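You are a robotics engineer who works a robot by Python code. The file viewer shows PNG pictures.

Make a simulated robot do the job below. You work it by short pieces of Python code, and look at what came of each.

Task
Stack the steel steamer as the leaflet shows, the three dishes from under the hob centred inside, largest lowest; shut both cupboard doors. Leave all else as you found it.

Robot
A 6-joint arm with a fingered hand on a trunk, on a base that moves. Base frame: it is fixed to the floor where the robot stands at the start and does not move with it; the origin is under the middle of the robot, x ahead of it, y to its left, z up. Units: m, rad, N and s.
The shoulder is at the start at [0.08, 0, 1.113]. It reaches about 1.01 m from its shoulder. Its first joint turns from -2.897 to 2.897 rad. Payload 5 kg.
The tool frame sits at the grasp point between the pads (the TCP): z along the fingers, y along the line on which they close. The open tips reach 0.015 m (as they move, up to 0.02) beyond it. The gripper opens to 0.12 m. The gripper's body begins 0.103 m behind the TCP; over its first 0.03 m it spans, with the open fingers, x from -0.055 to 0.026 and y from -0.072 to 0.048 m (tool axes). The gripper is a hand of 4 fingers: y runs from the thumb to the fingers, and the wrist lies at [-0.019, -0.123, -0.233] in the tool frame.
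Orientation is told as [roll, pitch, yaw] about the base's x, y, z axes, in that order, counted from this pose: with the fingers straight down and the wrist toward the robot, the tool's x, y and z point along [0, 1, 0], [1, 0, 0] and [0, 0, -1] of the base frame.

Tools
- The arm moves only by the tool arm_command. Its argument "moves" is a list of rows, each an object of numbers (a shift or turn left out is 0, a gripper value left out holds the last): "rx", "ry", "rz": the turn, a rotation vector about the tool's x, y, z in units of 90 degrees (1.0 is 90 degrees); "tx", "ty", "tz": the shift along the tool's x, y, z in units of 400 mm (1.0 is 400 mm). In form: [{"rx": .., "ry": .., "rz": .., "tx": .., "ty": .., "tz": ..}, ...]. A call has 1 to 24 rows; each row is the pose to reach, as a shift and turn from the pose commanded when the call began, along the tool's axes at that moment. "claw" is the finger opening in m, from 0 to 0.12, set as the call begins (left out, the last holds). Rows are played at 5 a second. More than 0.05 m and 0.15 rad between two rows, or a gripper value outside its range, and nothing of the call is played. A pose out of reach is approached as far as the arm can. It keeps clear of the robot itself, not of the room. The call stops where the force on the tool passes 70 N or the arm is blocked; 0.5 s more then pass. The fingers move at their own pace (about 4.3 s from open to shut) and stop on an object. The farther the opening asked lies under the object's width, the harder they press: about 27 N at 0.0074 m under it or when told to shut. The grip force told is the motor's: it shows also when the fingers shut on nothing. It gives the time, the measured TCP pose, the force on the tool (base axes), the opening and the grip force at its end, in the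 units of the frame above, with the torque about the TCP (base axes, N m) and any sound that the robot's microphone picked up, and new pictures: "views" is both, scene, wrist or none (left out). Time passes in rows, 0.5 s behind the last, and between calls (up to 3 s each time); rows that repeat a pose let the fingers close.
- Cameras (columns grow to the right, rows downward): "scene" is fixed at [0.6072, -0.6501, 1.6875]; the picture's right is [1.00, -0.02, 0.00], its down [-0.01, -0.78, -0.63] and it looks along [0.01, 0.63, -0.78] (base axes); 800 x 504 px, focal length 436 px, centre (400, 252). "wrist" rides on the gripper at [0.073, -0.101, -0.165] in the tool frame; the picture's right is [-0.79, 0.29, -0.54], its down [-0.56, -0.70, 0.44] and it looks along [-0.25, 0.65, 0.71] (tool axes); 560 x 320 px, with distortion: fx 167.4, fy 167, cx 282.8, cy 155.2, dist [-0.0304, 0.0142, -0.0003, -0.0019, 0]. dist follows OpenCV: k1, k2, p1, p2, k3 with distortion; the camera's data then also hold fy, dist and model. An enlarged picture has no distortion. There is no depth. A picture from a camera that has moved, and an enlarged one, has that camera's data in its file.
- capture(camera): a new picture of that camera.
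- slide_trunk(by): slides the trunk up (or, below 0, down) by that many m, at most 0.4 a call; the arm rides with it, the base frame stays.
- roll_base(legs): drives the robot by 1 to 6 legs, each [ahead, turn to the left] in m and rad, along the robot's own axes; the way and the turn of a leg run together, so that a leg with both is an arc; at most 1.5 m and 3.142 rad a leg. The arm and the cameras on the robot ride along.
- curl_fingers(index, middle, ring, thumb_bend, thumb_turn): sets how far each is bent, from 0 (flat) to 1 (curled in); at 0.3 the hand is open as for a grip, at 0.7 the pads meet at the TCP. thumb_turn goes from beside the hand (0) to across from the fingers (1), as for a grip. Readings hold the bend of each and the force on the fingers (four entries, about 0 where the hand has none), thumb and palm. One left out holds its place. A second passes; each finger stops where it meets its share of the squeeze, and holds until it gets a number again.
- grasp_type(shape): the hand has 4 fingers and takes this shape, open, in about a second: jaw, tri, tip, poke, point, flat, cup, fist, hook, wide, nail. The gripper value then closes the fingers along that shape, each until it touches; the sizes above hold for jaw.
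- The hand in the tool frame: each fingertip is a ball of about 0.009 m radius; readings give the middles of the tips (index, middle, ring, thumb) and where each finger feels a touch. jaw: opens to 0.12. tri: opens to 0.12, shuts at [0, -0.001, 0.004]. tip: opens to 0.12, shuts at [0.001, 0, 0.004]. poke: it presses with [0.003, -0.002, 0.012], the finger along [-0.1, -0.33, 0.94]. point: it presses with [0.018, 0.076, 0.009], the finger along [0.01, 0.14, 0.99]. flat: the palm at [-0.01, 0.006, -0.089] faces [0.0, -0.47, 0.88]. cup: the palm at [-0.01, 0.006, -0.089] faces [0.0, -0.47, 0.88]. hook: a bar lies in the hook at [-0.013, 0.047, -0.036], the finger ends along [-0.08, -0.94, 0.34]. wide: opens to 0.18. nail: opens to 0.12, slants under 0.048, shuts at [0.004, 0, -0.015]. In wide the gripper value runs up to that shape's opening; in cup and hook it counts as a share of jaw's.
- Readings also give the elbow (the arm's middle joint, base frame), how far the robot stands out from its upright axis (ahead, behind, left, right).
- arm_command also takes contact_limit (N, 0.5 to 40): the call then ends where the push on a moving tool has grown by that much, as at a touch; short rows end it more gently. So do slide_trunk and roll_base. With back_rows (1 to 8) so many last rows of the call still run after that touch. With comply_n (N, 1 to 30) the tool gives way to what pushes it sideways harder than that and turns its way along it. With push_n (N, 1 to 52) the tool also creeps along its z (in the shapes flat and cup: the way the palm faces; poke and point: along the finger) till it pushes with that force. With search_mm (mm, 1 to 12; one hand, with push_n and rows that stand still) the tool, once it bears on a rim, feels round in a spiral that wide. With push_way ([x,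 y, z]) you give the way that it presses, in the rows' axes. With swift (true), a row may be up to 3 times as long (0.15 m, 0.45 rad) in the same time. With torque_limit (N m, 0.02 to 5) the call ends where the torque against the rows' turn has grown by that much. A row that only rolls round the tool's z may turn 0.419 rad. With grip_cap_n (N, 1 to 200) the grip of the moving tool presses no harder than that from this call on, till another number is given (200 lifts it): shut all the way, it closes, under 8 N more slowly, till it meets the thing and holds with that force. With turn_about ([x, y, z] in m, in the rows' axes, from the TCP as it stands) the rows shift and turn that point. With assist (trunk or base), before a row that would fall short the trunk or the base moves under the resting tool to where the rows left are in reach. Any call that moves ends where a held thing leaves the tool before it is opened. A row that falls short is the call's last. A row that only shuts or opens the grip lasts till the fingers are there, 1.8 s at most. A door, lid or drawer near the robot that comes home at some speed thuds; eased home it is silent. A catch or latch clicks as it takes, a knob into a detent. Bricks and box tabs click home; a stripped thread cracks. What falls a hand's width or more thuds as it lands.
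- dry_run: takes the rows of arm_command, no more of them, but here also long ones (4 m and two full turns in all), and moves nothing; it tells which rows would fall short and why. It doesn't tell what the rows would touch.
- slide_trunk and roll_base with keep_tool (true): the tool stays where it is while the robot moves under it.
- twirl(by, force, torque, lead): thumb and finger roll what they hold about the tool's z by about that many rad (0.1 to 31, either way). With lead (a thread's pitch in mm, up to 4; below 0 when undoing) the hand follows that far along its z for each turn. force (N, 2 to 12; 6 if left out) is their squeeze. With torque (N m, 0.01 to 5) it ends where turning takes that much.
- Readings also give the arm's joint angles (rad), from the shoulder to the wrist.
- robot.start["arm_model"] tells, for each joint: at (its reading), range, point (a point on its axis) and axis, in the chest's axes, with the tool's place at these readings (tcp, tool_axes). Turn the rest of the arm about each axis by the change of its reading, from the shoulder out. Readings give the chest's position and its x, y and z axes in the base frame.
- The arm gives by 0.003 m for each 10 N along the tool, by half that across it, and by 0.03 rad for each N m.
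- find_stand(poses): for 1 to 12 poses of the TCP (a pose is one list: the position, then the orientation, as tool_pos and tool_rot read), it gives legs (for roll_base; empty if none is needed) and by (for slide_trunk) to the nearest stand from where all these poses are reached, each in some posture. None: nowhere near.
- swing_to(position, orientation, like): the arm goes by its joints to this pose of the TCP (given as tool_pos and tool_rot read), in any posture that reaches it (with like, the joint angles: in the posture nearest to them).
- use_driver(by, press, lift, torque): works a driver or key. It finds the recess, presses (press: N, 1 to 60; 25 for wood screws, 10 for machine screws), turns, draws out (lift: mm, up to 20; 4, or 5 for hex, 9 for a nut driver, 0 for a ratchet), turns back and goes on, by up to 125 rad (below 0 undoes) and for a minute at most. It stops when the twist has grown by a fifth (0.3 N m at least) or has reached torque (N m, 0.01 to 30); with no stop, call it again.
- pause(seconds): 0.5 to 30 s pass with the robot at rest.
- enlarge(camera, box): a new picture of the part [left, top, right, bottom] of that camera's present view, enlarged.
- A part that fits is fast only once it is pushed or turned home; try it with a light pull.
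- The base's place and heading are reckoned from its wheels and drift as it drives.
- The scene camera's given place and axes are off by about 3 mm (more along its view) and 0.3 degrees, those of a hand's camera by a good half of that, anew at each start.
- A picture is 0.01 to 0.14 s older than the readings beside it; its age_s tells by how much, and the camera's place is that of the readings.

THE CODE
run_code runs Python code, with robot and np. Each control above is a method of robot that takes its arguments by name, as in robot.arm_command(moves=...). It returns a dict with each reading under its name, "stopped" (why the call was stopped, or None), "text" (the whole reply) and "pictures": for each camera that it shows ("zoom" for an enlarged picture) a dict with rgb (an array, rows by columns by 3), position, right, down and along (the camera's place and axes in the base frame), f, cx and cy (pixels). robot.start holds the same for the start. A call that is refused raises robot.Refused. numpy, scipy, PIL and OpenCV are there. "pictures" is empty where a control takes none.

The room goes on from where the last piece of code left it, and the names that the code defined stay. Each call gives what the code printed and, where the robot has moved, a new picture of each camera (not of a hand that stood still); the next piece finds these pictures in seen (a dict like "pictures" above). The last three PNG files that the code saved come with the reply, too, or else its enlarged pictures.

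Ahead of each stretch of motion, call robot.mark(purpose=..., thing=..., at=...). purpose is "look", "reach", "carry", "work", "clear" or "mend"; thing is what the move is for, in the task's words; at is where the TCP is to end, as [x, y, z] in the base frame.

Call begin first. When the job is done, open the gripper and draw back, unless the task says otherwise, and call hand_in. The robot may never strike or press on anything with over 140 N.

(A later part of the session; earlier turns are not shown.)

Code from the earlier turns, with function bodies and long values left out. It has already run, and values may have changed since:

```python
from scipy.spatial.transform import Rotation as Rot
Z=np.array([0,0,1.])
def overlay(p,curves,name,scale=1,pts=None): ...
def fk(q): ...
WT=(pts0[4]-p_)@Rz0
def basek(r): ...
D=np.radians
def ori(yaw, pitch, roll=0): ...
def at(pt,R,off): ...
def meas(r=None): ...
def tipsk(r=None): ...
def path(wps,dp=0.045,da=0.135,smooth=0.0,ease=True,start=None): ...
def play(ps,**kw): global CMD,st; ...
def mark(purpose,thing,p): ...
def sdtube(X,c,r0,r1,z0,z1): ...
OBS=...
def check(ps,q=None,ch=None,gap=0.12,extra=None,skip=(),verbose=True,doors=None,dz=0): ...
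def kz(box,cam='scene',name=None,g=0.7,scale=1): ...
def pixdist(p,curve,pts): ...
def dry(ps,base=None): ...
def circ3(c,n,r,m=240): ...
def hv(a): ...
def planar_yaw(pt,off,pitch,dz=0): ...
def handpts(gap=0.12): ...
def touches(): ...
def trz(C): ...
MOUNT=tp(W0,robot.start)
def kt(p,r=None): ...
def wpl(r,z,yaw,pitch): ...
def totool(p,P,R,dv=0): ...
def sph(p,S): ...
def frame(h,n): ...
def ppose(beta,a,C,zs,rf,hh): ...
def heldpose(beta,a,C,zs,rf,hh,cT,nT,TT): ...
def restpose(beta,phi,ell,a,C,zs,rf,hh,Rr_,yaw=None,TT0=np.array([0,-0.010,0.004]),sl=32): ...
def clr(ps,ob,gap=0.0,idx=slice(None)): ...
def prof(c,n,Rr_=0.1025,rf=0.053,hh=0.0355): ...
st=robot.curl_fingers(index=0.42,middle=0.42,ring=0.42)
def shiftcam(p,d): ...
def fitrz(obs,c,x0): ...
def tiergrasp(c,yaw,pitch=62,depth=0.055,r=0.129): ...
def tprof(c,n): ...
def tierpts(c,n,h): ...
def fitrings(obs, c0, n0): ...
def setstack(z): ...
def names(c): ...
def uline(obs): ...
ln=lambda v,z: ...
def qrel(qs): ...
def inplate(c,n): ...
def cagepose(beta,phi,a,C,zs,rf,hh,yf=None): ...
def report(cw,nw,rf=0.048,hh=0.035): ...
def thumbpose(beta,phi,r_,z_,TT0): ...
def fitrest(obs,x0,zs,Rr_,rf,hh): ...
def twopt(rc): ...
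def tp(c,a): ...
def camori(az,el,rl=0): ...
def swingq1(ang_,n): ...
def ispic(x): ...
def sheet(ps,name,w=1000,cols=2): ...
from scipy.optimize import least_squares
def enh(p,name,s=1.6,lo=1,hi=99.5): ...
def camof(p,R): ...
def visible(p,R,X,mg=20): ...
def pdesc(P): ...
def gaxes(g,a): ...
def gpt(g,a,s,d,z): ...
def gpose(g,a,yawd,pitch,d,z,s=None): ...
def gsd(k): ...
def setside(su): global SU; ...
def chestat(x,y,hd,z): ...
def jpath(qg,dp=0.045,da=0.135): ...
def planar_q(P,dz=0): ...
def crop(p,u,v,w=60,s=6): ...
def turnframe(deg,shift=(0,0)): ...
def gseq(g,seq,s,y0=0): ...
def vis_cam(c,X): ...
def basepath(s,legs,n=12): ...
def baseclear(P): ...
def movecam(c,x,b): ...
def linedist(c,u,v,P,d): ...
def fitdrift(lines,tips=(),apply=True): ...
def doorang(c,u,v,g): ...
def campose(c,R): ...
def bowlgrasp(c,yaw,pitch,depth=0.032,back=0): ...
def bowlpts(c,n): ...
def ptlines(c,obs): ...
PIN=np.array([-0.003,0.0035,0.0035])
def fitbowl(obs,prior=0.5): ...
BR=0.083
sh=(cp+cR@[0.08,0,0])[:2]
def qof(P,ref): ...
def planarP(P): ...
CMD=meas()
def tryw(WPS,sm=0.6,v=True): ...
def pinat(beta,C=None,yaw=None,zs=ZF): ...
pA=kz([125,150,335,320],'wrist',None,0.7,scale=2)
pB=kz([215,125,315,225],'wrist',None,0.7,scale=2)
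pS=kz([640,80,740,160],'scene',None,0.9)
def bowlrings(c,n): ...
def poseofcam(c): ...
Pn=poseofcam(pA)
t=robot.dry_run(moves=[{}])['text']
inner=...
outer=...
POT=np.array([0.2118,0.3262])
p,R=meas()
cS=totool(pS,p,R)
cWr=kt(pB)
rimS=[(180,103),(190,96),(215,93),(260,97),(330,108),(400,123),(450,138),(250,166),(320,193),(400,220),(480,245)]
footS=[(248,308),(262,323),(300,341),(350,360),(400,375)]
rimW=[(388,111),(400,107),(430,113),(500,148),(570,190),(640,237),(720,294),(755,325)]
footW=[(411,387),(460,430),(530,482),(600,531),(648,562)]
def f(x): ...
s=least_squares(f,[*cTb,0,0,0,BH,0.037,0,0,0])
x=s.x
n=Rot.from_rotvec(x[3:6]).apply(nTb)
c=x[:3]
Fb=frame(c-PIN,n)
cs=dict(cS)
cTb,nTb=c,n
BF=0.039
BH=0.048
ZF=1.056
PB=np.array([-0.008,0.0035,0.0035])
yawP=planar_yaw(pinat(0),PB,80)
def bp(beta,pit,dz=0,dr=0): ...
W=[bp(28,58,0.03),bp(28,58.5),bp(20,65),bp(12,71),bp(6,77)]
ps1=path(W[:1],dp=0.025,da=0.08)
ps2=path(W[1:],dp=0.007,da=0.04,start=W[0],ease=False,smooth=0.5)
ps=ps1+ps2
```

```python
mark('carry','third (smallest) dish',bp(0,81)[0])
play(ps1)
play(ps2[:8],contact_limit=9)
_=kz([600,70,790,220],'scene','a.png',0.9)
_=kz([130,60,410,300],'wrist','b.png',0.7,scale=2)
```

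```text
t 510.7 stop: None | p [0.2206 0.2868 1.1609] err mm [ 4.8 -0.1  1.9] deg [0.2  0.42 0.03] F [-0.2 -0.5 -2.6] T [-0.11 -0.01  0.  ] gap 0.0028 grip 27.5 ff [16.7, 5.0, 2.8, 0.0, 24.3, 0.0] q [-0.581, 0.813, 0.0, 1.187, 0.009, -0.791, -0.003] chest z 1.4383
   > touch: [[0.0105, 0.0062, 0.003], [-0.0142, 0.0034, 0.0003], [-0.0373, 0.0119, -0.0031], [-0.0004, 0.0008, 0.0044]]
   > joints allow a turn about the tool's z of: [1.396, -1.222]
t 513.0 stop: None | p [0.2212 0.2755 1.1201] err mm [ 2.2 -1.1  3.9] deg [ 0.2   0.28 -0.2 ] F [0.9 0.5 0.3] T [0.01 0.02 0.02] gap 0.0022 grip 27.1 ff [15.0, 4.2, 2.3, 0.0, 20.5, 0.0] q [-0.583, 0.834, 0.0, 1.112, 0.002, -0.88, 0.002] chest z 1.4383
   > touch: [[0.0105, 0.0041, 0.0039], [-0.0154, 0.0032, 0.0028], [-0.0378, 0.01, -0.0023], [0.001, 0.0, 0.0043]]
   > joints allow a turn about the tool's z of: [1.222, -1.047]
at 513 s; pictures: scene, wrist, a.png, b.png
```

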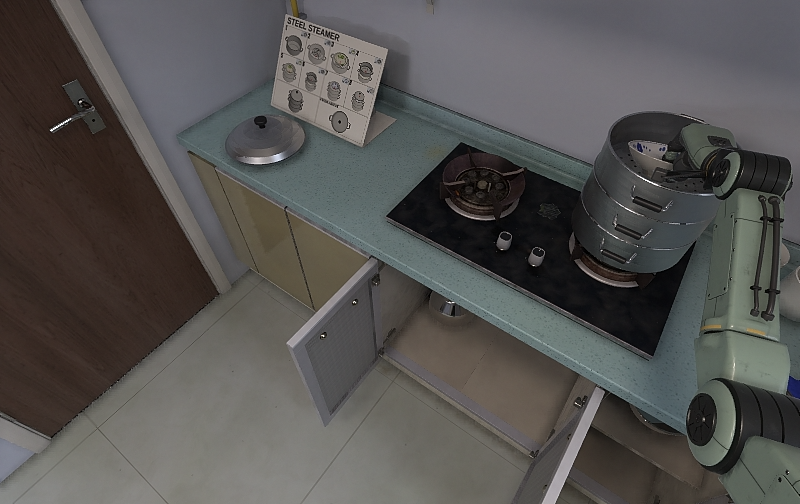

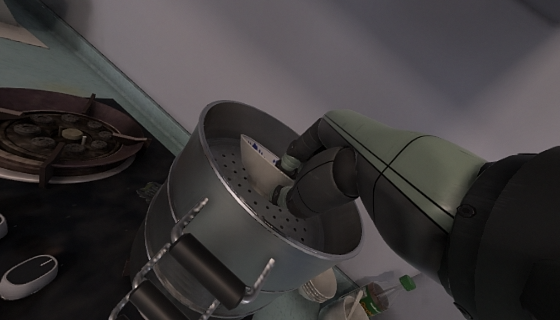

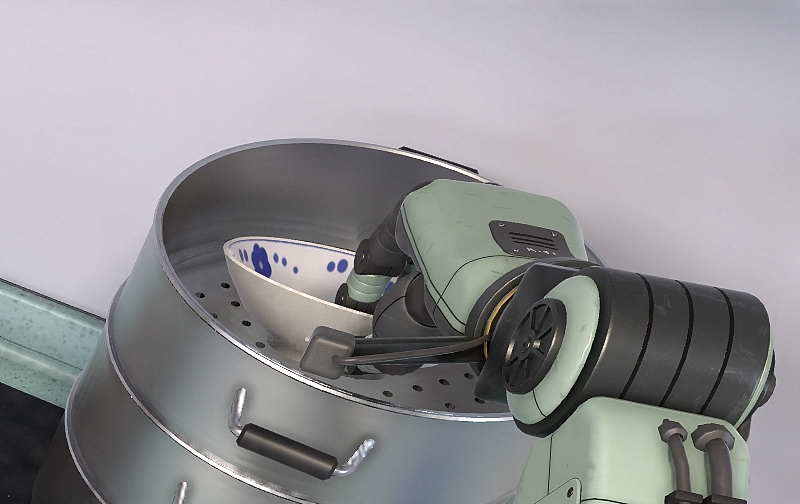

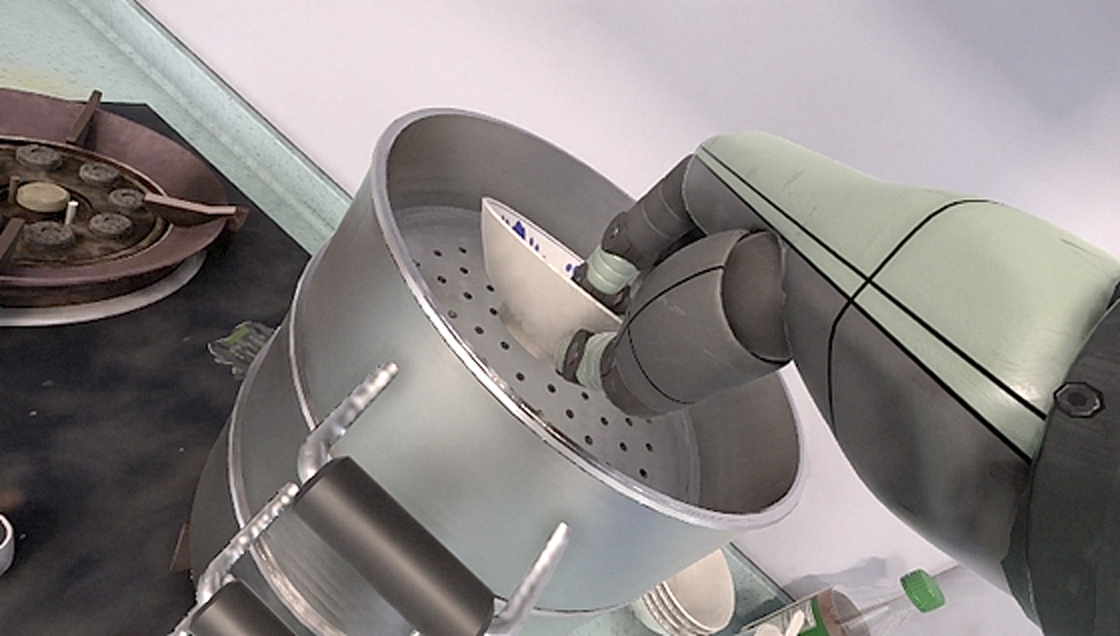

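```python
CMD=(CMD[0]+np.array([0.003,-0.0005,0.0025]),CMD[1])
W=[bp(12,71),bp(6,77),bp(2,80.5)]
ps=path(W,dp=0.006,da=0.04,ease=False,smooth=0.5)
check(ps,gap=0.003)
play(ps,contact_limit=8)
pS=kz([600,100,760,215],'scene','a.png',0.9)
pW=kz([170,80,410,290],'wrist','b.png',0.7,scale=2)
```

```text
0 [0.222 0.274 1.114] [-0.58  0.85  1.08  0.   -0.91 -0.  ] lim 1.05 step 0.03 pot 0.011 hood 0.203
1 [0.221 0.272 1.109] [-0.59  0.87  1.06  0.   -0.94 -0.  ] lim 1.02 step 0.03 pot 0.009 hood 0.201
2 [0.221 0.27  1.105] [-0.59  0.89  1.03  0.   -0.96 -0.  ] lim 1.00 step 0.03 pot 0.008 hood 0.198
3 [0.222 0.269 1.102] [-0.59  0.91  1.    0.   -0.99  0.  ] lim 0.97 step 0.03 pot 0.008 hood 0.195
4 [0.222 0.267 1.099] [-0.59  0.93  0.97  0.   -1.01  0.  ] lim 0.93 step 0.03 pot 0.008 hood 0.192
5 [0.222 0.266 1.095] [-0.59  0.95  0.93  0.   -1.03  0.  ] lim 0.89 step 0.04 pot 0.008 hood 0.189
6 [0.223 0.265 1.092] [-0.59  0.97  0.89  0.   -1.05  0.  ] lim 0.85 step 0.04 pot 0.008 hood 0.187
t 515.3 stop: stopped in row 7: the force on the tool changed by as much as was asked; the commanded pose now lies on the row's line, as far along as the tool got | p [0.2209 0.2675 1.102 ] err mm [-1.9  2.9 10.4] deg [ 2.8   0.88 -0.18] F [1.2 0.4 2.8] T [ 0.36  0.09 -0.08] gap 0.0028 grip 27.2 ff [17.4, 7.5, 0.6, 0.0, 22.6, 0.0] q [-0.588, 0.951, 0.0, 0.937, -0.003, -1.03, 0.007] chest z 1.4379
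   > touch: [[0.0117, 0.0034, 0.0055], [-0.0189, 0.0054, 0.0112], [-0.0376, 0.0063, 0.0013], [-0.0004, -0.0027, 0.002]]
   > joints allow a turn about the tool's z of: [0.873, -0.698]
   > stopped in row 7: the force on the tool changed by as much as was asked; the commanded pose now lies on the row's line, as far along as the tool got
at 515 s; pictures: scene, wrist, a.png, b.png
```

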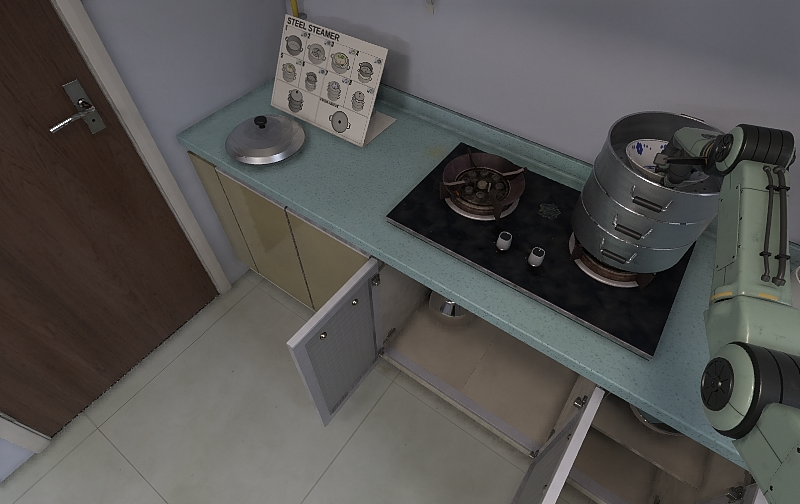

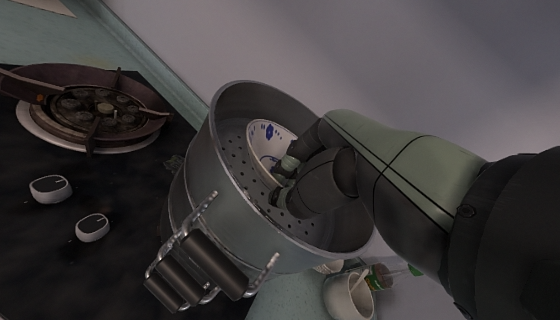

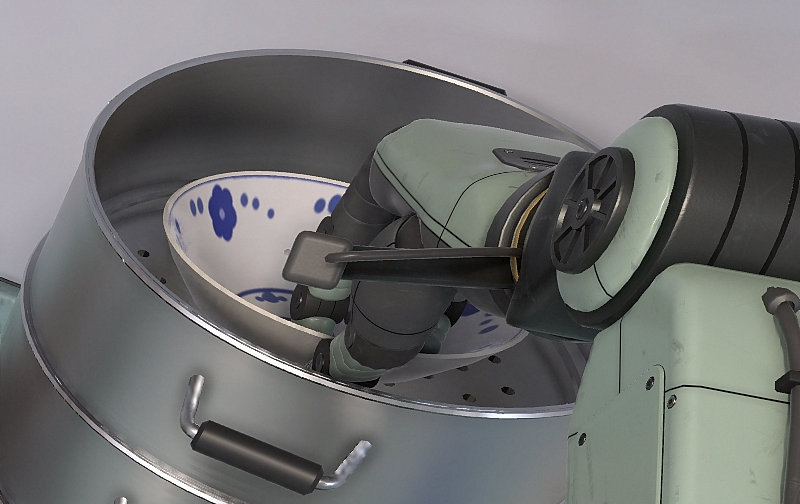

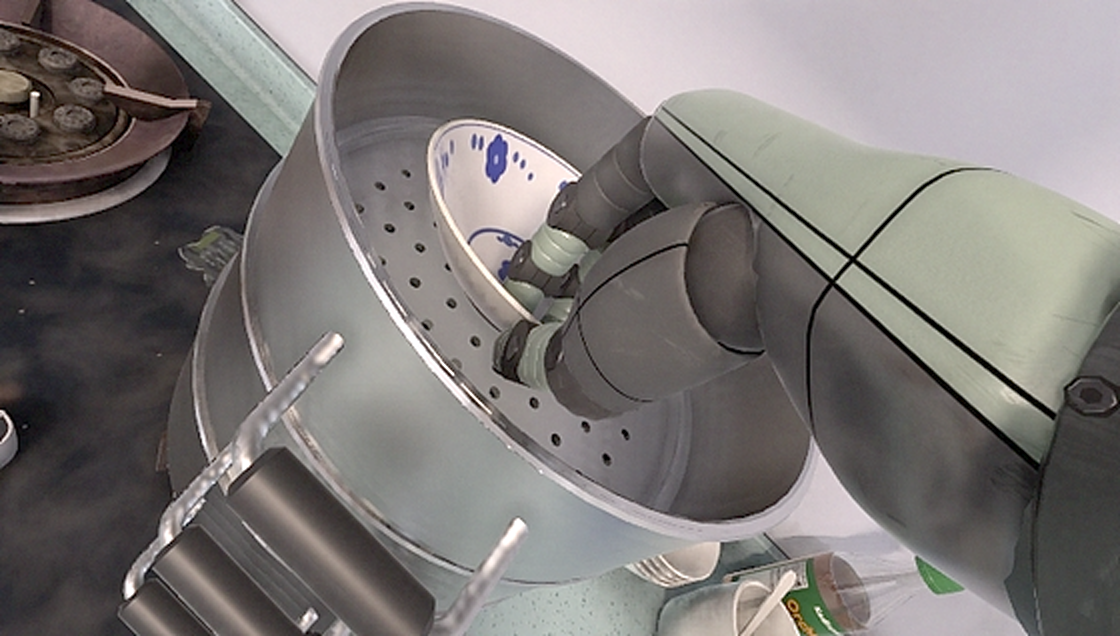

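```python
rimS=[(163,215),(170,197),(195,180),(235,171),(290,173),(340,182),(168,240),(195,274),(240,303),(290,327),(420,360),(470,358),(510,346),(526,335)]
rimW=[(427,155),(435,132),(455,120),(485,120),(520,133),(560,158),(430,190),(448,233),(480,278),(520,318)]
tierS=[(94,160),(103,122),(135,90),(190,65),(260,55),(340,58),(420,73),(500,101),(560,134),(104,210),(140,262),(200,316),(270,358),(400,399),(480,408),(560,405)]
tierW=[(332,110),(337,65),(365,25),(410,10),(460,13),(520,35),(580,72),(630,112),(340,175),(365,245),(410,320),(470,390),(560,460),(650,503),(730,513),(785,495),(808,455)]
def fitc(p,pts,r,z):
    s=least_squares(lambda x:pixdist(p,circ3([x[0],x[1],z],Z,r,360),pts),POT);return s.x,np.sqrt(np.mean(s.fun**2))
def fitcz(p,pts,r):
    s=least_squares(lambda x:pixdist(p,circ3(x,Z,r,360),pts),[*POT,1.138]);return s.x,np.sqrt(np.mean(s.fun**2))
print('tier scene',fitcz(pS,tierS,0.1277),'wrist',fitcz(pW,tierW,0.1277))
for nm,ob in(('scene',[(pS,rimS,BR,0)]),('wrist',[(pW,rimW,BR,0)]),('both',[(pS,rimS,BR,0),(pW,rimW,BR,0)])):
    c,n,e=fitrings(ob,np.array([*POT,1.108]),Z*1.0);print(nm,c,n,'tilt %.1f'%np.degrees(np.arccos(n[2])),e,'foot',c-n*BH,'lowest',circ3(c-n*BH,n,BF,60)[:,2].min())
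print(pdesc(meas()),tipsk())
```

```text
tier scene (array([0.2117, 0.3248, 1.1421]), np.float64(0.0007510398391457746)) wrist (array([0.2111, 0.3259, 1.1386]), np.float64(0.0011906985222097258))
scene [0.2071 0.3437 1.1026] [-0.0203  0.135   0.9906] tilt 7.8 0.0002887263255616487 foot [0.208  0.3373 1.055 ] lowest 1.0497221872605742
wrist [0.2018 0.351  1.0936] [0.0065 0.0958 0.9954] tilt 5.5 0.00012119663608975466 foot [0.2015 0.3464 1.0458] lowest 1.0420506239954317
both [0.2074 0.3327 1.1097] [-0.0377  0.1347  0.9902] tilt 8.0 0.0009714618926713023 foot [0.2092 0.3262 1.0622] lowest 1.056710985224242
(array([0.2209, 0.2675, 1.102 ]), 'yaw 107.3 pitch 12.4', 'x', array([-0.95, -0.3 ,  0.  ])) [[0.2097 0.2733 1.1013]
 [0.2317 0.2811 1.1012]
 [0.2503 0.2909 1.1066]
 [0.2238 0.2602 1.0966]]
at 515 s; pictures: none, as the robot has not moved
```

```python
def f(x):
    n=Rot.from_rotvec([x[3],x[4],0]).apply(Z*1.0);return np.r_[pixdist(pS,circ3(x[:3]+[0,0,0.002],n,x[5],360),rimS),pixdist(pW,circ3(x[:3],n,x[5],360),rimW)]
s=least_squares(f,[*POT,1.108,0,0,0.083]);x=s.x;n=Rot.from_rotvec([x[3],x[4],0]).apply(Z*1.0);print(x,n,np.sqrt(np.mean(s.fun**2)),x[:3]-n*BH,circ3(x[:3]-n*BH,n,BF,60)[:,2].min())
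G=bp(0,81);G=(G[0]+[0.002,0,0],G[1])
ps=[CMD,CMD]+path([G],dp=0.004,da=0.03,ease=False)
check(ps,gap=0.003)
play(ps,contact_limit=6,grip_cap_n=8)
pS=kz([600,100,760,215],'scene','a.png',0.9)
pW=kz([170,70,410,280],'wrist','b.png',0.7,scale=2)
```

```text
[ 0.2067  0.3301  1.1092 -0.1311 -0.021   0.0816] [-0.0209  0.1308  0.9912] 0.00037544758630546934 [0.2077 0.3238 1.0616] 1.0564681581347928
0 [0.221 0.268 1.102] [-0.59  0.94  0.95 -0.   -1.03  0.  ] lim 0.92 step 0.01 pot 0.010 hood 0.185
1 [0.221 0.268 1.102] [-0.59  0.94  0.95 -0.   -1.03  0.  ] lim 0.92 step 0.00 pot 0.010 hood 0.185
2 [0.222 0.267 1.099] [-0.59  0.95  0.94 -0.   -1.04  0.  ] lim 0.90 step 0.01 pot 0.008 hood 0.186
3 [0.223 0.266 1.095] [-0.59  0.96  0.92 -0.   -1.05  0.  ] lim 0.89 step 0.02 pot 0.008 hood 0.187
4 [0.224 0.265 1.092] [-0.58  0.96  0.91  0.   -1.05 -0.  ] lim 0.87 step 0.02 pot 0.007 hood 0.188
5 [0.225 0.264 1.088] [-0.58  0.97  0.89  0.   -1.06 -0.  ] lim 0.86 step 0.02 pot 0.006 hood 0.189
t 517.0 stop: None | p [0.224  0.2632 1.0892] err mm [-1.1 -0.4  1. ] deg [0.47 0.03 0.2 ] F [-1.6 -2.5  6.4] T [ 0.53 -0.    0.11] gap 0.005 grip 8.0 ff [7.1, 8.1, 2.0, 0.0, 11.9, 0.0] q [-0.585, 0.969, 0.0, 0.887, 0.005, -1.044, -0.01] chest z 1.4378
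   > touch: [[0.0111, 0.0084, 0.0108], [-0.0187, 0.0098, 0.0151], [-0.0405, 0.0152, 0.0098], [0.0003, -0.0137, -0.0176]]
   > joints allow a turn about the tool's z of: [0.873, -0.524]
at 517 s; pictures: scene, wrist, a.png, b.png
```

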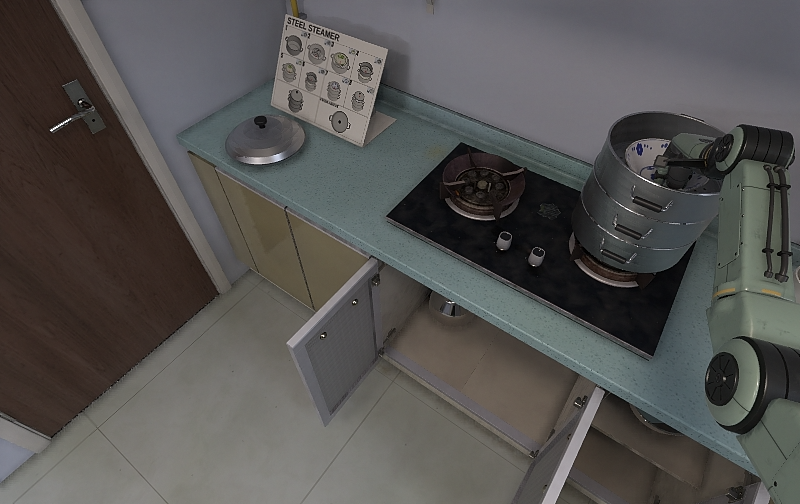

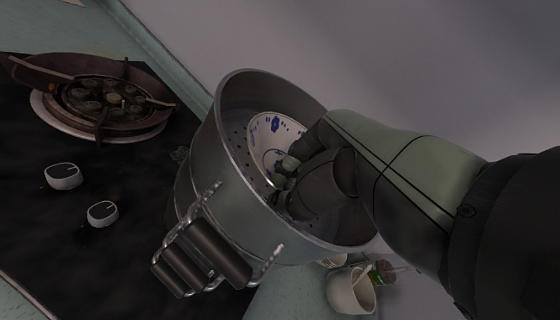

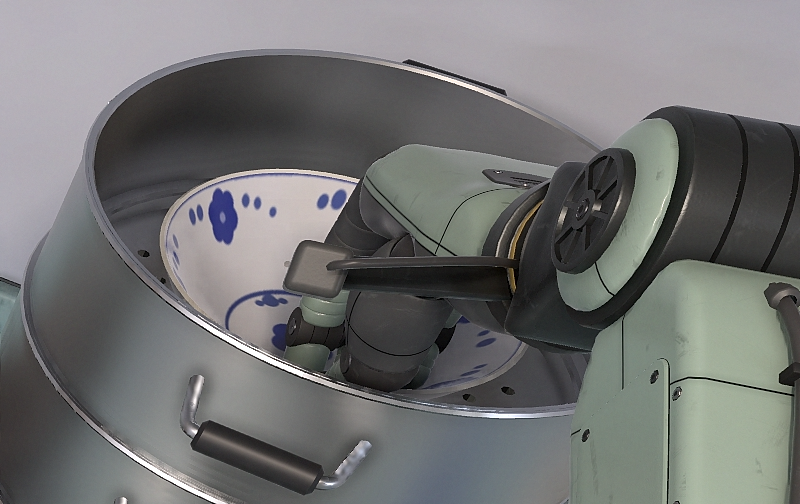

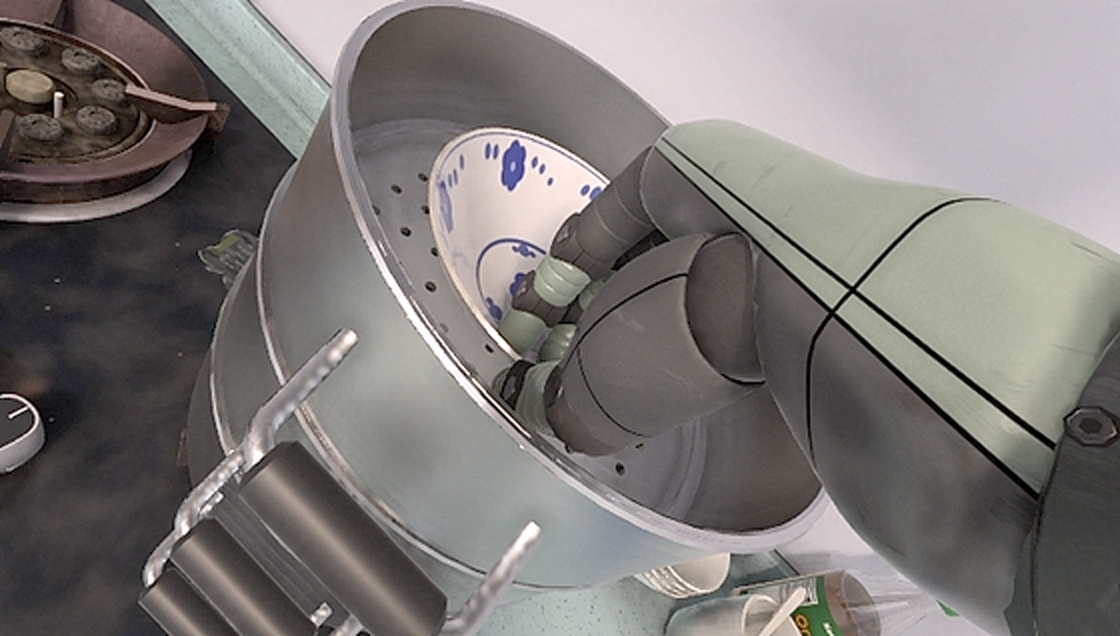

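```python
BR=0.0816
rimS=[(161,240),(166,212),(190,189),(225,174),(270,168),(320,172),(355,179),(168,270),(190,302),(440,396),(480,383),(512,363),(527,345)]
rimW=[(429,200),(434,168),(452,141),(480,128),(515,129),(555,145),(600,174),(434,240),(452,285),(480,325),(515,359)]
def fitb(obs,zoff=0.002):
    def f(x):
        n=Rot.from_rotvec([x[3],x[4],0]).apply(Z*1.0);return np.concatenate([pixdist(p,circ3(x[:3]+[0,0,zoff*(p['rgb'].shape[1]==800)],n,BR,360),q) for p,q in obs])
    s=least_squares(f,[*POT,1.108,0,0]);x=s.x;n=Rot.from_rotvec([x[3],x[4],0]).apply(Z*1.0)
    print(x[:3],n,'tilt %.1f'%np.degrees(np.arccos(n[2])),'rms %.4f'%np.sqrt(np.mean(s.fun**2)),'foot',x[:3]-n*BH,circ3(x[:3]-n*BH,n,BF,60)[:,2].min());return x[:3],n
fitb([(pS,rimS)]);fitb([(pW,rimW)]);cB,nB=fitb([(pS,rimS),(pW,rimW)])
p,R=meas()
for t_,tc in zip(tipsk(),touches()):
    X=p+R@np.array(tc);print('tip r,z',np.round([np.hypot(*(t_[:2]-cB[:2])),t_[2]-cB[2]],4),'touch',np.round([np.hypot(*(X[:2]-cB[:2])),X[2]-cB[2]],4))
print(st['fingertips'],st['bend'])
```

```text
[0.2091 0.3247 1.1045] [0.0189 0.0024 0.9998] tilt 1.1 rms 0.0005 foot [0.2082 0.3246 1.0565] 1.055765275517001
[0.2056 0.3369 1.0925] [ 0.0251 -0.037   0.999 ] tilt 2.6 rms 0.0003 foot [0.2044 0.3387 1.0445] 1.0427829429574589
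[0.2093 0.3257 1.1027] [ 0.0087 -0.0062  0.9999] tilt 0.6 rms 0.0010 foot [0.2088 0.326  1.0547] 1.0543051374381434
tip r,z [ 0.0543 -0.0156] touch [ 0.0563 -0.0228]
tip r,z [ 0.0515 -0.0159] touch [ 0.0537 -0.0268]
tip r,z [ 0.0557 -0.0108] touch [ 0.0593 -0.0206]
tip r,z [ 0.076  -0.0189] touch [0.0806 0.0016]
[[0.0087, 0.011, 0.0039], [-0.0143, 0.0128, 0.0046], [-0.0348, 0.0172, 0.0002], [-0.0003, -0.0126, 0.0034]] [0.7, 0.67, 0.65, 0.69, 1.0]
at 517 s; pictures: none, as the robot has not moved
```

```python
cB=np.array([0.2093,0.3257,1.1035])
def sdbowl(X):
    q=np.c_[np.hypot(*(X[:,:2]-cB[:2]).T),X[:,2]-cB[2]];pr=np.array([[0.080,-0.0012],[0.058,-0.0275],[0.036,-0.040],[0,-0.042]]);d=[]
    for a_,b_ in zip(pr[:-1],pr[1:]):
        t=np.clip((q-a_)@(b_-a_)/((b_-a_)@(b_-a_)),0,1);d.append(np.linalg.norm(q-a_-t[:,None]*(b_-a_),axis=1)-0.0016)
    return np.min(d,0)
def clr(P,g):
    H=handpts(g);X=H[:,:3]@P[1].T+P[0];b=sdbowl(X)-H[:,3];return 'fing %.4f thumb %.4f pot %.4f'%(b[:48].min(),b[48:62].min(),(OBS['pot'](X)-H[:,3]).min())
p0,_=meas();h=hv(yawP)
for g in (0.005,0.018,0.024): print(g,clr(meas(),g))
def rel(dr,dz,pit): return (p0-h*dr+Z*dz,ori(yawP,pit))
for g in (0.02,0.024):
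  for a_ in [(0.001,0.003,83),(0.003,0.007,86),(0.006,0.013,89),(0.008,0.02,90),(0.008,0.03,90),(0.003,0.045,88),(0,0.075,84)]:
    P=rel(*a_);w=P[0]+P[1]@WT;print(g,a_,clr(P,g),np.round(np.linalg.norm(w-[*sh,1.438]),3))
```

```text
0.005 fing -0.0032 thumb -0.0020 pot 0.0052
0.018 fing 0.0016 thumb 0.0030 pot 0.0023
0.024 fing 0.0038 thumb 0.0054 pot 0.0007
0.02 (0.001, 0.003, 83) fing 0.0030 thumb 0.0024 pot 0.0027 0.714
0.02 (0.003, 0.007, 86) fing 0.0037 thumb 0.0009 pot 0.0043 0.721
0.02 (0.006, 0.013, 89) fing 0.0050 thumb 0.0002 pot 0.0073 0.728
0.02 (0.008, 0.02, 90) fing 0.0080 thumb 0.0020 pot 0.0085 0.729
0.02 (0.008, 0.03, 90) fing 0.0144 thumb 0.0075 pot 0.0114 0.727
0.02 (0.003, 0.045, 88) fing 0.0291 thumb 0.0180 pot 0.0193 0.723
0.02 (0, 0.075, 84) fing 0.0577 thumb 0.0458 pot 0.0379 0.709
0.024 (0.001, 0.003, 83) fing 0.0044 thumb 0.0040 pot 0.0016 0.714
0.024 (0.003, 0.007, 86) fing 0.0051 thumb 0.0027 pot 0.0033 0.721
0.024 (0.006, 0.013, 89) fing 0.0064 thumb 0.0021 pot 0.0061 0.728
0.024 (0.008, 0.02, 90) fing 0.0093 thumb 0.0039 pot 0.0070 0.729
0.024 (0.008, 0.03, 90) fing 0.0157 thumb 0.0089 pot 0.0097 0.727
0.024 (0.003, 0.045, 88) fing 0.0301 thumb 0.0185 pot 0.0179 0.723
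0.024 (0, 0.075, 84) fing 0.0588 thumb 0.0458 pot 0.0365 0.709
at 517 s; pictures: none, as the robot has not moved
```

```python
W=[rel(0.003,0.004,84.5),rel(0.0055,0.008,87),rel(0.0085,0.014,89),rel(0.010,0.021,90),rel(0.010,0.034,90)]
mark('clear','third (smallest) dish',rel(0.01,0.09,88)[0])
P1=rel(0.0008,0.002,82)
play(path([P1],dp=0.001,da=0.01,ease=False)+[P1],claw=0.022)
print(st['finger forces'])
ps=path(W,dp=0.006,da=0.035,ease=False)
ok=play(ps,contact_limit=4)
pS=kz([600,100,760,215],'scene','a.png',0.9)
pW=kz([170,60,410,280],'wrist','b.png',0.7,scale=2)
```

```text
t 519.3 stop: None | p [0.226  0.2625 1.0873] err mm [ 1.7  0.  -3.9] deg [-0.8  -0.25  0.17] F [-0.2 -0.   0.2] T [ 0.01 -0.01  0.  ] gap 0.0253 grip 0.1 ff [0.0, 0.1, 0.0, 0.0, 0.0, 0.0] q [-0.583, 0.997, 0.0, 0.846, 0.007, -1.072, -0.009] chest z 1.4375
   > joints allow a turn about the tool's z of: [0.873, -0.524]
[0.0, 0.1, 0.0, 0.0, 0.0, 0.0]
t 521.3 stop: None | p [0.2275 0.2547 1.1207] err mm [ 0.5  1.  -2.5] deg [-0.49  0.02  0.39] F [0.3 0.3 0.2] T [-0.02 -0.03 -0.01] gap 0.0252 grip 0.0 ff [0.1, 0.0, 0.0, 0.1, 0.0, 0.0] q [-0.583, 1.131, 0.0, 0.714, 0.007, -1.206, -0.01] chest z 1.4375
   > joints allow a turn about the tool's z of: [0.698, -0.349]
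at 521 s; pictures: scene, wrist, a.png, b.png
```

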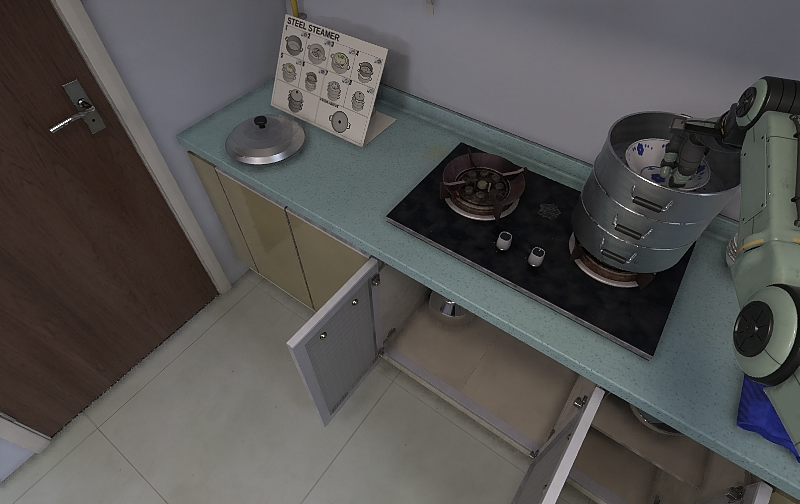

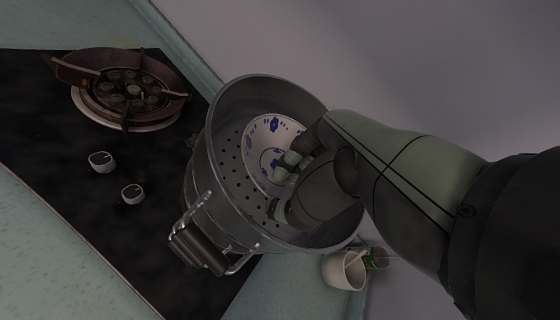

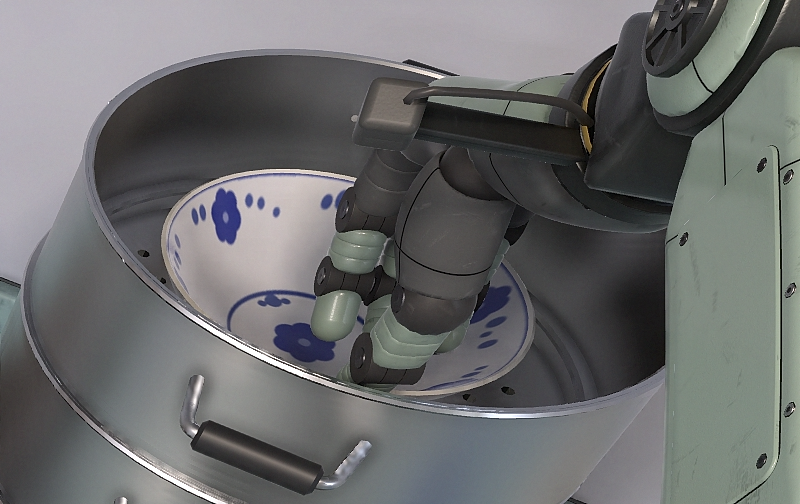

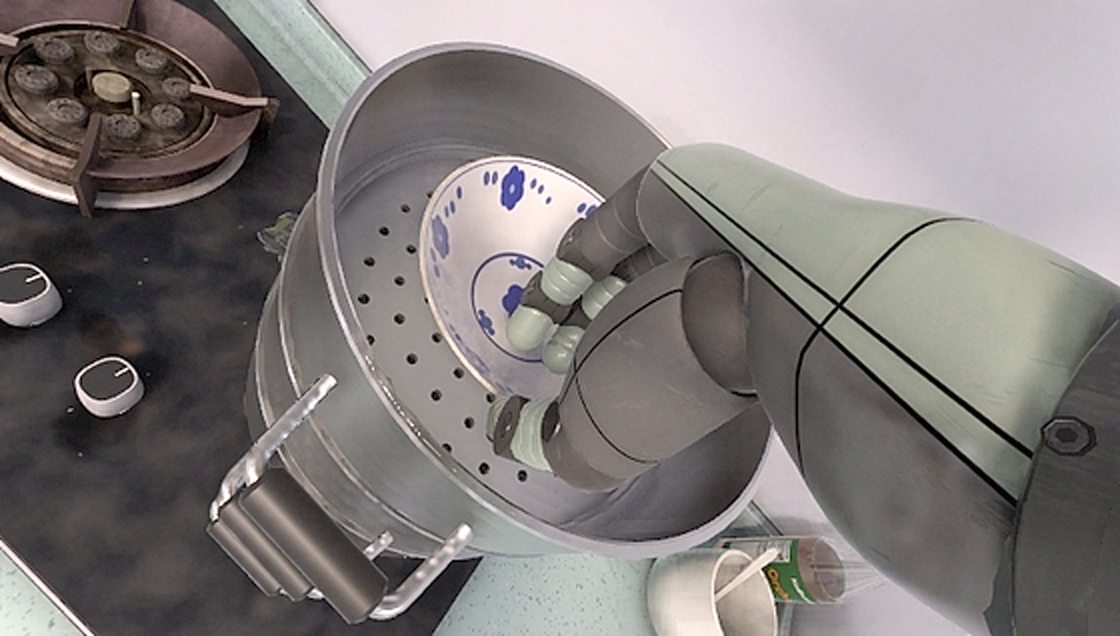

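```python
rimS=[(162,240),(167,212),(191,189),(226,174),(270,168),(320,172),(355,179),(169,270),(191,302),(440,395),(480,386),(515,365),(533,335),(533,305),(520,277)]
print('bowl',fitc(pS,rimS,BR,1.105),'tier',fitc(pS,tierS,0.1277,1.140));fitb([(pS,rimS)])
pL=kz([215,100,315,172],'scene','a.png',0.8)
b=basek(st);print(b)
W=[rel(0.008,0.075,88),rel(0.07,0.105,85),wpl(0.48,1.39,92,80),wpl(0.38,1.36,66,78)]
ps=path(W,dp=0.045,da=0.13,smooth=0.6)
o=check(ps,gap=0.03);print(dry(ps))
```

```text
bowl (array([0.2102, 0.3281]), np.float64(0.0007830668810100868)) tier (array([0.2114, 0.3281]), np.float64(0.0007987204123361506))
[0.2098 0.3179 1.1096] [0.0082 0.0068 0.9999] tilt 0.6 rms 0.0004 foot [0.2094 0.3176 1.0616] 1.061195303030211
[ 0.4758 -0.6216  1.2891]
0 [0.228 0.25  1.147] [-0.58  1.1   0.85  0.   -1.28 -0.  ] lim 0.72 step 0.14 pot 0.015 hood 0.111
1 [0.238 0.223 1.179] [-0.58  1.01  1.13  0.   -1.43 -0.  ] lim 0.58 step 0.28 pot 0.026 hood 0.084
2 [0.264 0.191 1.191] [-0.57  0.91  1.38 -0.   -1.55  0.  ] lim 0.46 step 0.25 pot 0.041 hood 0.076
3 [0.303 0.169 1.191] [-0.52  0.83  1.54 -0.01 -1.62  0.01] lim 0.39 step 0.16 pot 0.046 hood 0.081
4 [0.342 0.15  1.189] [-0.48  0.76  1.67 -0.01 -1.66  0.01] lim 0.34 step 0.13 pot 0.068 hood 0.091
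5 [0.382 0.131 1.186] [-0.43  0.7   1.79 -0.01 -1.7   0.01] lim 0.30 step 0.12 pot 0.102 hood 0.104
6 [0.422 0.112 1.184] [-0.37  0.65  1.89 -0.01 -1.73  0.  ] lim 0.27 step 0.10 hood 0.123 pot 0.141
7 [0.462 0.092 1.181] [-0.31  0.6   1.98 -0.   -1.76  0.  ] lim 0.25 step 0.09 hood 0.148 pot 0.182
8 [0.501 0.072 1.178] [-0.25  0.55  2.06 -0.01 -1.78  0.01] lim 0.22 step 0.08 hood 0.175 pot 0.224
9 [0.54  0.051 1.174] [-0.18  0.51  2.12 -0.02 -1.8   0.01] lim 0.20 step 0.07 hood 0.203 pot 0.268
10 [0.579 0.031 1.17 ] [-0.11  0.48  2.18 -0.02 -1.82  0.01] lim 0.19 step 0.07 hood 0.232 pot 0.312
11 [0.618 0.01  1.166] [-0.04  0.44  2.22 -0.02 -1.82  0.01] lim 0.19 step 0.07 hood 0.261 doorRr 0.313
12 [ 0.657 -0.011  1.162] [ 0.04  0.42  2.25 -0.01 -1.82  0.  ] lim 0.19 step 0.08 hood 0.291 doorRr 0.306
13 [ 0.688 -0.027  1.159] [ 0.11  0.4   2.27 -0.   -1.82  0.  ] lim 0.19 step 0.07 side 0.287 doorRr 0.302
14 [ 0.704 -0.036  1.158] [ 0.14  0.39  2.28  0.   -1.81 -0.  ] lim 0.20 step 0.03 side 0.271 doorRr 0.301
every row is in reach
at 521 s; pictures: scene, wrist, a.png
```

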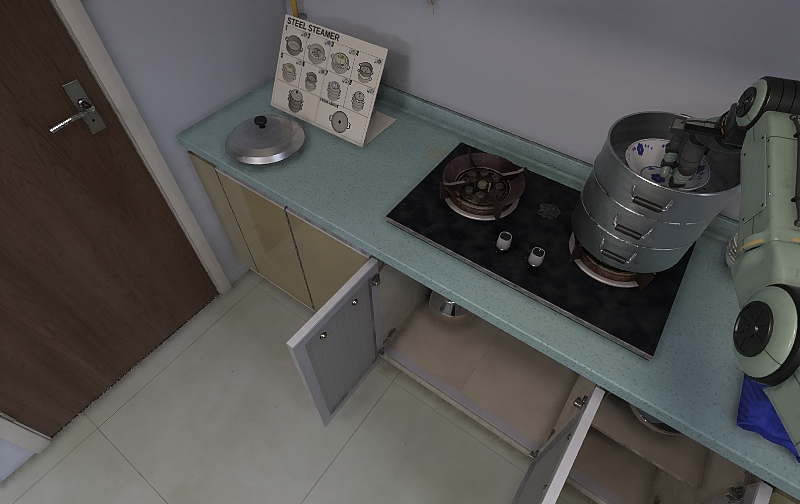

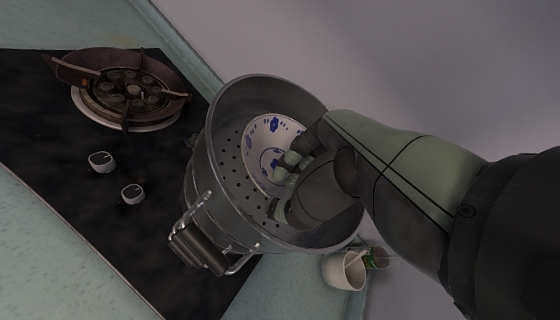

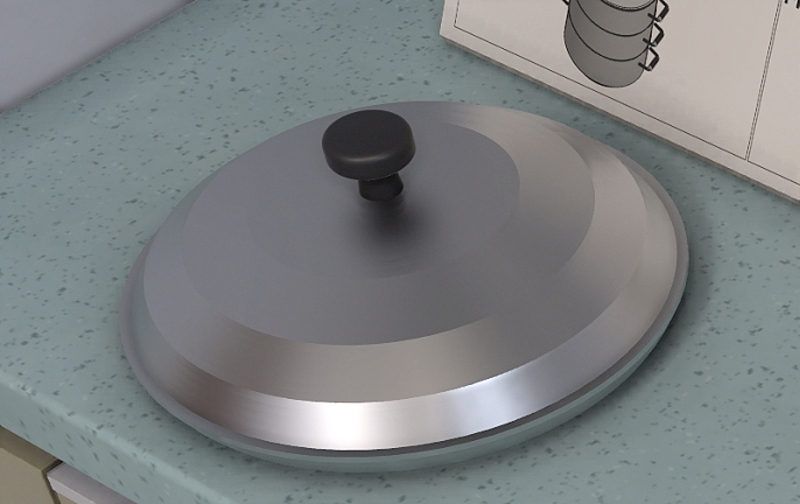

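```python
fl=[(121,320),(129,277),(689,255),(680,205),(680,293),(640,350),(560,406),(450,446),(350,458),(250,446),(170,411),(131,362)]
for Rf in (0.130,0.1337):
    s=least_squares(lambda x:pixdist(pL,circ3(x,Z,Rf,360),fl),[-0.87,0.13,0.812]);print(Rf,s.x,np.round(s.fun*1000,1))
s=least_squares(lambda x:pixdist(pL,circ3([x[0],x[1],0.812],Z,x[2],360),fl),[-0.87,0.13,0.13]);print(s.x);LID=s.x[:2].copy()
for nm,pts,g in (('r3',[(143,295),(165,347),(250,392),(340,402),(450,388),(560,338),(630,270),(644,220),(625,168)],(0.115,0.83)),('r4',[(183,245),(210,298),(280,337),(350,345),(450,329),(540,285),(594,205),(570,148)],(0.095,0.845)),('knobtop',[(322,143),(335,121),(370,109),(400,116),(412,131)],(0.02,0.89)),('knobbot',[(326,160),(338,175),(362,180),(392,174),(410,161),(415,148)],(0.02,0.88)),('base',[(360,193),(370,200),(385,201),(398,195),(404,187)],(0.01,0.86))):
    s=least_squares(lambda x:pixdist(pL,circ3([*LID,x[1]],Z,x[0],360),pts),g);print(nm,s.x,np.round(s.fun*1000,1))
for legs in ([(-0.04,0),(-0.13,D(106.1)),(1.0,0),(0.21,D(-50))],[(-0.19,D(106.1)),(1.02,0),(0.21,D(-50))]):
    P=basepath(b,legs);X=np.c_[P[:,:2],np.full(len(P),0.15)]
    print(P[12::12],baseclear(P),np.round(OBS['doorRr'](X)[:24],3),np.round(OBS['doorR'](X)[:24],3))
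```

```text
0.13 [-0.8679  0.1333  0.8181] [-0.6 -0.5 -0.1  1.3 -0.5 -0.9 -0.9 -0.   0.6  0.7  1.2 -0.3]
0.1337 [-0.8976  0.1534  0.7933] [-0.6 -0.5 -0.1  1.3 -0.5 -0.9 -0.9 -0.   0.6  0.7  1.2 -0.3]
[-0.8751  0.1382  0.1309]
r3 [0.1146 0.8299] [ 1.2  3.3  1.9  0.6 -0.1 -2.1 -1.9 -1.7 -1.3]
r4 [0.0925 0.8437] [ 0.8 -0.8  0.6  0.5 -0.1 -0.4 -0.  -0.5]
knobtop [0.0198 0.8879] [ 0.3  0.1  0.4 -0.7 -0.1]
knobbot [0.0199 0.8785] [ 0.7  0.6  0.4  0.1 -0.6 -1.1]
base [0.01 0.86] [ 0.2  0.   0.3 -0.2 -0.3]
[[ 0.4647 -0.66    1.2891]
 [ 0.532  -0.7497  3.1409]
 [-0.468  -0.749   3.1409]
 [-0.6522 -0.6629  2.2682]] {'doorL': 0.417, 'doorR': 0.325, 'cabL': 0.663, 'cabR': 0.603, 'sbody': 0.483, 'doorBd': 0.482, 'table': 0.84, 'lwall': 0.498} [0.333 0.336 0.339 0.343 0.346 0.349 0.353 0.356 0.359 0.362 0.366 0.369 0.372 0.383 0.393 0.402 0.411 0.419 0.425 0.431 0.435 0.437 0.439 0.439] [0.325 0.328 0.33  0.333 0.335 0.338 0.34  0.343 0.345 0.348 0.351 0.353 0.356 0.365 0.375 0.385 0.396 0.407 0.417 0.427 0.437 0.446 0.453 0.46 ]
[[ 0.5743 -0.7527  3.1409]
 [-0.4457 -0.7519  3.1409]
 [-0.63   -0.6659  2.2682]] {'doorL': 0.419, 'doorR': 0.325, 'cabL': 0.666, 'cabR': 0.603, 'sbody': 0.441, 'doorBd': 0.44, 'table': 0.837, 'lwall': 0.52} [0.333 0.348 0.363 0.377 0.389 0.401 0.411 0.419 0.425 0.43  0.433 0.434 0.434 0.451 0.482 0.525 0.578 0.638 0.703 0.772 0.843 0.917 0.993 1.07 ] [0.325 0.338 0.352 0.367 0.383 0.399 0.414 0.429 0.444 0.457 0.469 0.479 0.488 0.451 0.428 0.422 0.429 0.452 0.489 0.537 0.593 0.655 0.723 0.793]
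at 521 s; pictures: none, as the robot has not moved
```

```python
LID=np.array([-0.875,0.135])
OBS['lid']=lambda X:np.minimum(np.minimum(sdtube(X,LID,-1,0.131,0.8,0.829),sdtube(X,LID,-1,0.09,0.8,0.85)),sdtube(X,LID,-1,0.045,0.8,0.860))
legs=[(-0.19,D(106.1)),(0.955,0),(0.21,D(-48))]
W=[rel(0.008,0.075,88),rel(0.07,0.105,85),wpl(0.46,1.38,90,81),wpl(0.32,1.30,51,81)]
ps=path(W,dp=0.047,da=0.135,smooth=0.6)
o=check(ps,gap=0.07);qT=o[-1][0]
def drivecheck(q,legs,z,b0=None,gap=0.07,extra=None,n=6,skip=()):
    P=basepath(basek(st) if b0 is None else b0,legs,n);p_,R_,_,_=fk(q)
    for x,y,h_ in P:
        ch=chestat(x,y,np.degrees(h_),z);print(np.round([x,y,np.degrees(h_)],2),end=' ');check([(ch[0]+ch[1]@p_,ch[1]@R_)],q=q,ch=ch,gap=gap,extra=extra,skip=skip)
    print(baseclear(P))
drivecheck(qT,legs,1.27)
```

```text
0 [0.228 0.25  1.147] [-0.58  1.1   0.86  0.   -1.29 -0.  ] lim 0.72 step 0.14 pot -0.003 hood 0.110
1 [0.239 0.222 1.179] [-0.58  1.01  1.14  0.   -1.44 -0.  ] lim 0.57 step 0.28 pot 0.030 hood 0.084
2 [0.265 0.189 1.19 ] [-0.56  0.9   1.39 -0.   -1.55  0.  ] lim 0.45 step 0.25 pot 0.046 hood 0.077
3 [0.303 0.166 1.188] [-0.53  0.82  1.55 -0.01 -1.62  0.01] lim 0.38 step 0.16 pot 0.041 hood 0.083
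4 [0.343 0.145 1.184] [-0.48  0.75  1.68 -0.02 -1.68  0.01] lim 0.33 step 0.13 pot 0.057 hood 0.095
5 [0.382 0.124 1.179] [-0.43  0.69  1.8  -0.02 -1.72  0.01] lim 0.29 step 0.12 pot 0.090 hood 0.110
6 [0.422 0.103 1.175] [-0.37  0.63  1.9  -0.01 -1.75  0.01] lim 0.26 step 0.10 hood 0.130 pot 0.130
7 [0.461 0.082 1.171] [-0.31  0.58  2.   -0.01 -1.78  0.  ] lim 0.23 step 0.09 hood 0.156 pot 0.173
8 [0.498 0.058 1.164] [-0.25  0.52  2.08 -0.01 -1.8   0.01] lim 0.21 step 0.09 hood 0.186 pot 0.218
9 [0.533 0.031 1.155] [-0.19  0.46  2.16 -0.03 -1.82  0.02] lim 0.19 step 0.08 hood 0.218 pot 0.263
10 [0.568 0.005 1.146] [-0.13  0.4   2.23 -0.04 -1.83  0.03] lim 0.17 step 0.07 hood 0.250 pot 0.309
11 [ 0.603 -0.022  1.137] [-0.06  0.35  2.29 -0.04 -1.84  0.03] lim 0.17 step 0.07 hood 0.283 doorRr 0.301
12 [ 0.638 -0.049  1.127] [ 0.01  0.3   2.34 -0.04 -1.83  0.03] lim 0.17 step 0.08 doorRr 0.295 top 0.307
13 [ 0.673 -0.076  1.118] [ 0.1   0.25  2.37 -0.04 -1.82  0.03] lim 0.19 step 0.08 doorRr 0.292 side 0.294
14 [ 0.707 -0.102  1.109] [ 0.19  0.21  2.39 -0.03 -1.8   0.02] lim 0.17 step 0.09 side 0.257 doorRr 0.292
15 [ 0.742 -0.129  1.1  ] [ 0.29  0.18  2.4  -0.01 -1.78  0.01] lim 0.16 step 0.10 side 0.220 top 0.293
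16 [ 0.77  -0.15   1.093] [ 0.36  0.15  2.4  -0.   -1.76  0.  ] lim 0.16 step 0.08 side 0.191 top 0.292
17 [ 0.784 -0.161  1.089] [ 0.4   0.15  2.4   0.   -1.74 -0.  ] lim 0.16 step 0.04 side 0.177 top 0.292
[ 0.48 -0.62 73.86] 0 [ 0.785 -0.162  0.922] [ 0.4   0.15  2.4   0.   -1.74 -0.  ] lim 0.16 step 0.00 top 0.148 doorRr 0.160
[ 0.47 -0.65 91.54] 0 [ 0.626 -0.121  0.922] [ 0.4   0.15  2.4   0.   -1.74 -0.  ] lim 0.16 step 0.00 top 0.121 doorRr 0.183
[  0.48  -0.68 109.22] 0 [ 0.463 -0.13   0.922] [ 0.4   0.15  2.4   0.   -1.74 -0.  ] lim 0.16 step 0.00 top 0.125 rail 0.203
[  0.49  -0.71 126.91] 0 [ 0.311 -0.189  0.922] [ 0.4   0.15  2.4   0.   -1.74 -0.  ] lim 0.16 step 0.00 top 0.161 doorR 0.181
[  0.51  -0.73 144.59] 0 [ 0.183 -0.291  0.922] [ 0.4   0.15  2.4   0.   -1.74 -0.  ] lim 0.16 step 0.00 doorR 0.208 top 0.240
[  0.54  -0.75 162.27] 0 [ 0.092 -0.426  0.922] [ 0.4   0.15  2.4   0.   -1.74 -0.  ] lim 0.16 step 0.00 doorR 0.285 top 0.365
[  0.57  -0.75 179.96] 0 [ 0.047 -0.584  0.922] [ 0.4   0.15  2.4   0.   -1.74 -0.  ] lim 0.16 step 0.00 doorR 0.359 self 0.403
[  0.42  -0.75 179.96] 0 [-0.112 -0.583  0.922] [ 0.4   0.15  2.4   0.   -1.74 -0.  ] lim 0.16 step 0.00 doorL 0.338 doorR 0.358
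[  0.26  -0.75 179.96] 0 [-0.271 -0.583  0.922] [ 0.4   0.15  2.4   0.   -1.74 -0.  ] lim 0.16 step 0.00 doorL 0.281 self 0.403
[  0.1   -0.75 179.96] 0 [-0.431 -0.583  0.922] [ 0.4   0.15  2.4   0.   -1.74 -0.  ] lim 0.16 step 0.00 doorL 0.299 self 0.403
[ -0.06  -0.75 179.96] 0 [-0.59  -0.583  0.922] [ 0.4   0.15  2.4   0.   -1.74 -0.  ] lim 0.16 step 0.00 doorL 0.359 self 0.403
[ -0.22  -0.75 179.96] 0 [-0.749 -0.583  0.922] [ 0.4   0.15  2.4   0.   -1.74 -0.  ] lim 0.16 step 0.00 lwall 0.345 doorL 0.352
[ -0.38  -0.75 179.96] 0 [-0.908 -0.583  0.922] [ 0.4   0.15  2.4   0.   -1.74 -0.  ] lim 0.16 step 0.00 lwall 0.186 doorL 0.397
[ -0.42  -0.75 171.96] 0 [-0.914 -0.509  0.922] [ 0.4   0.15  2.4   0.   -1.74 -0.  ] lim 0.16 step 0.00 lwall 0.182 doorL 0.389
[ -0.45  -0.74 163.96] 0 [-0.91  -0.434  0.922] [ 0.4   0.15  2.4   0.   -1.74 -0.  ] lim 0.16 step 0.00 lwall 0.189 top 0.373
[ -0.48  -0.73 155.96] 0 [-0.896 -0.361  0.922] [ 0.4   0.15  2.4   0.   -1.74 -0.  ] lim 0.16 step 0.00 lwall 0.207 top 0.303
[ -0.51  -0.71 147.96] 0 [-0.871 -0.291  0.922] [ 0.4   0.15  2.4   0.   -1.74 -0.  ] lim 0.16 step 0.00 lwall 0.236 top 0.240
[ -0.54  -0.69 139.96] 0 [-0.837 -0.225  0.922] [ 0.4   0.15  2.4   0.   -1.74 -0.  ] lim 0.16 step 0.00 top 0.185 lid 0.195
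[ -0.57  -0.67 131.96] 0 [-0.794 -0.164  0.922] [ 0.4   0.15  2.4   0.   -1.74 -0.  ] lim 0.16 step 0.00 top 0.143 lid 0.155
{'doorL': 0.401, 'doorR': 0.325, 'cabL': 0.669, 'cabR': 0.603, 'sbody': 0.441, 'doorBd': 0.44, 'table': 0.838, 'lwall': 0.583}
at 521 s; pictures: none, as the robot has not moved
```

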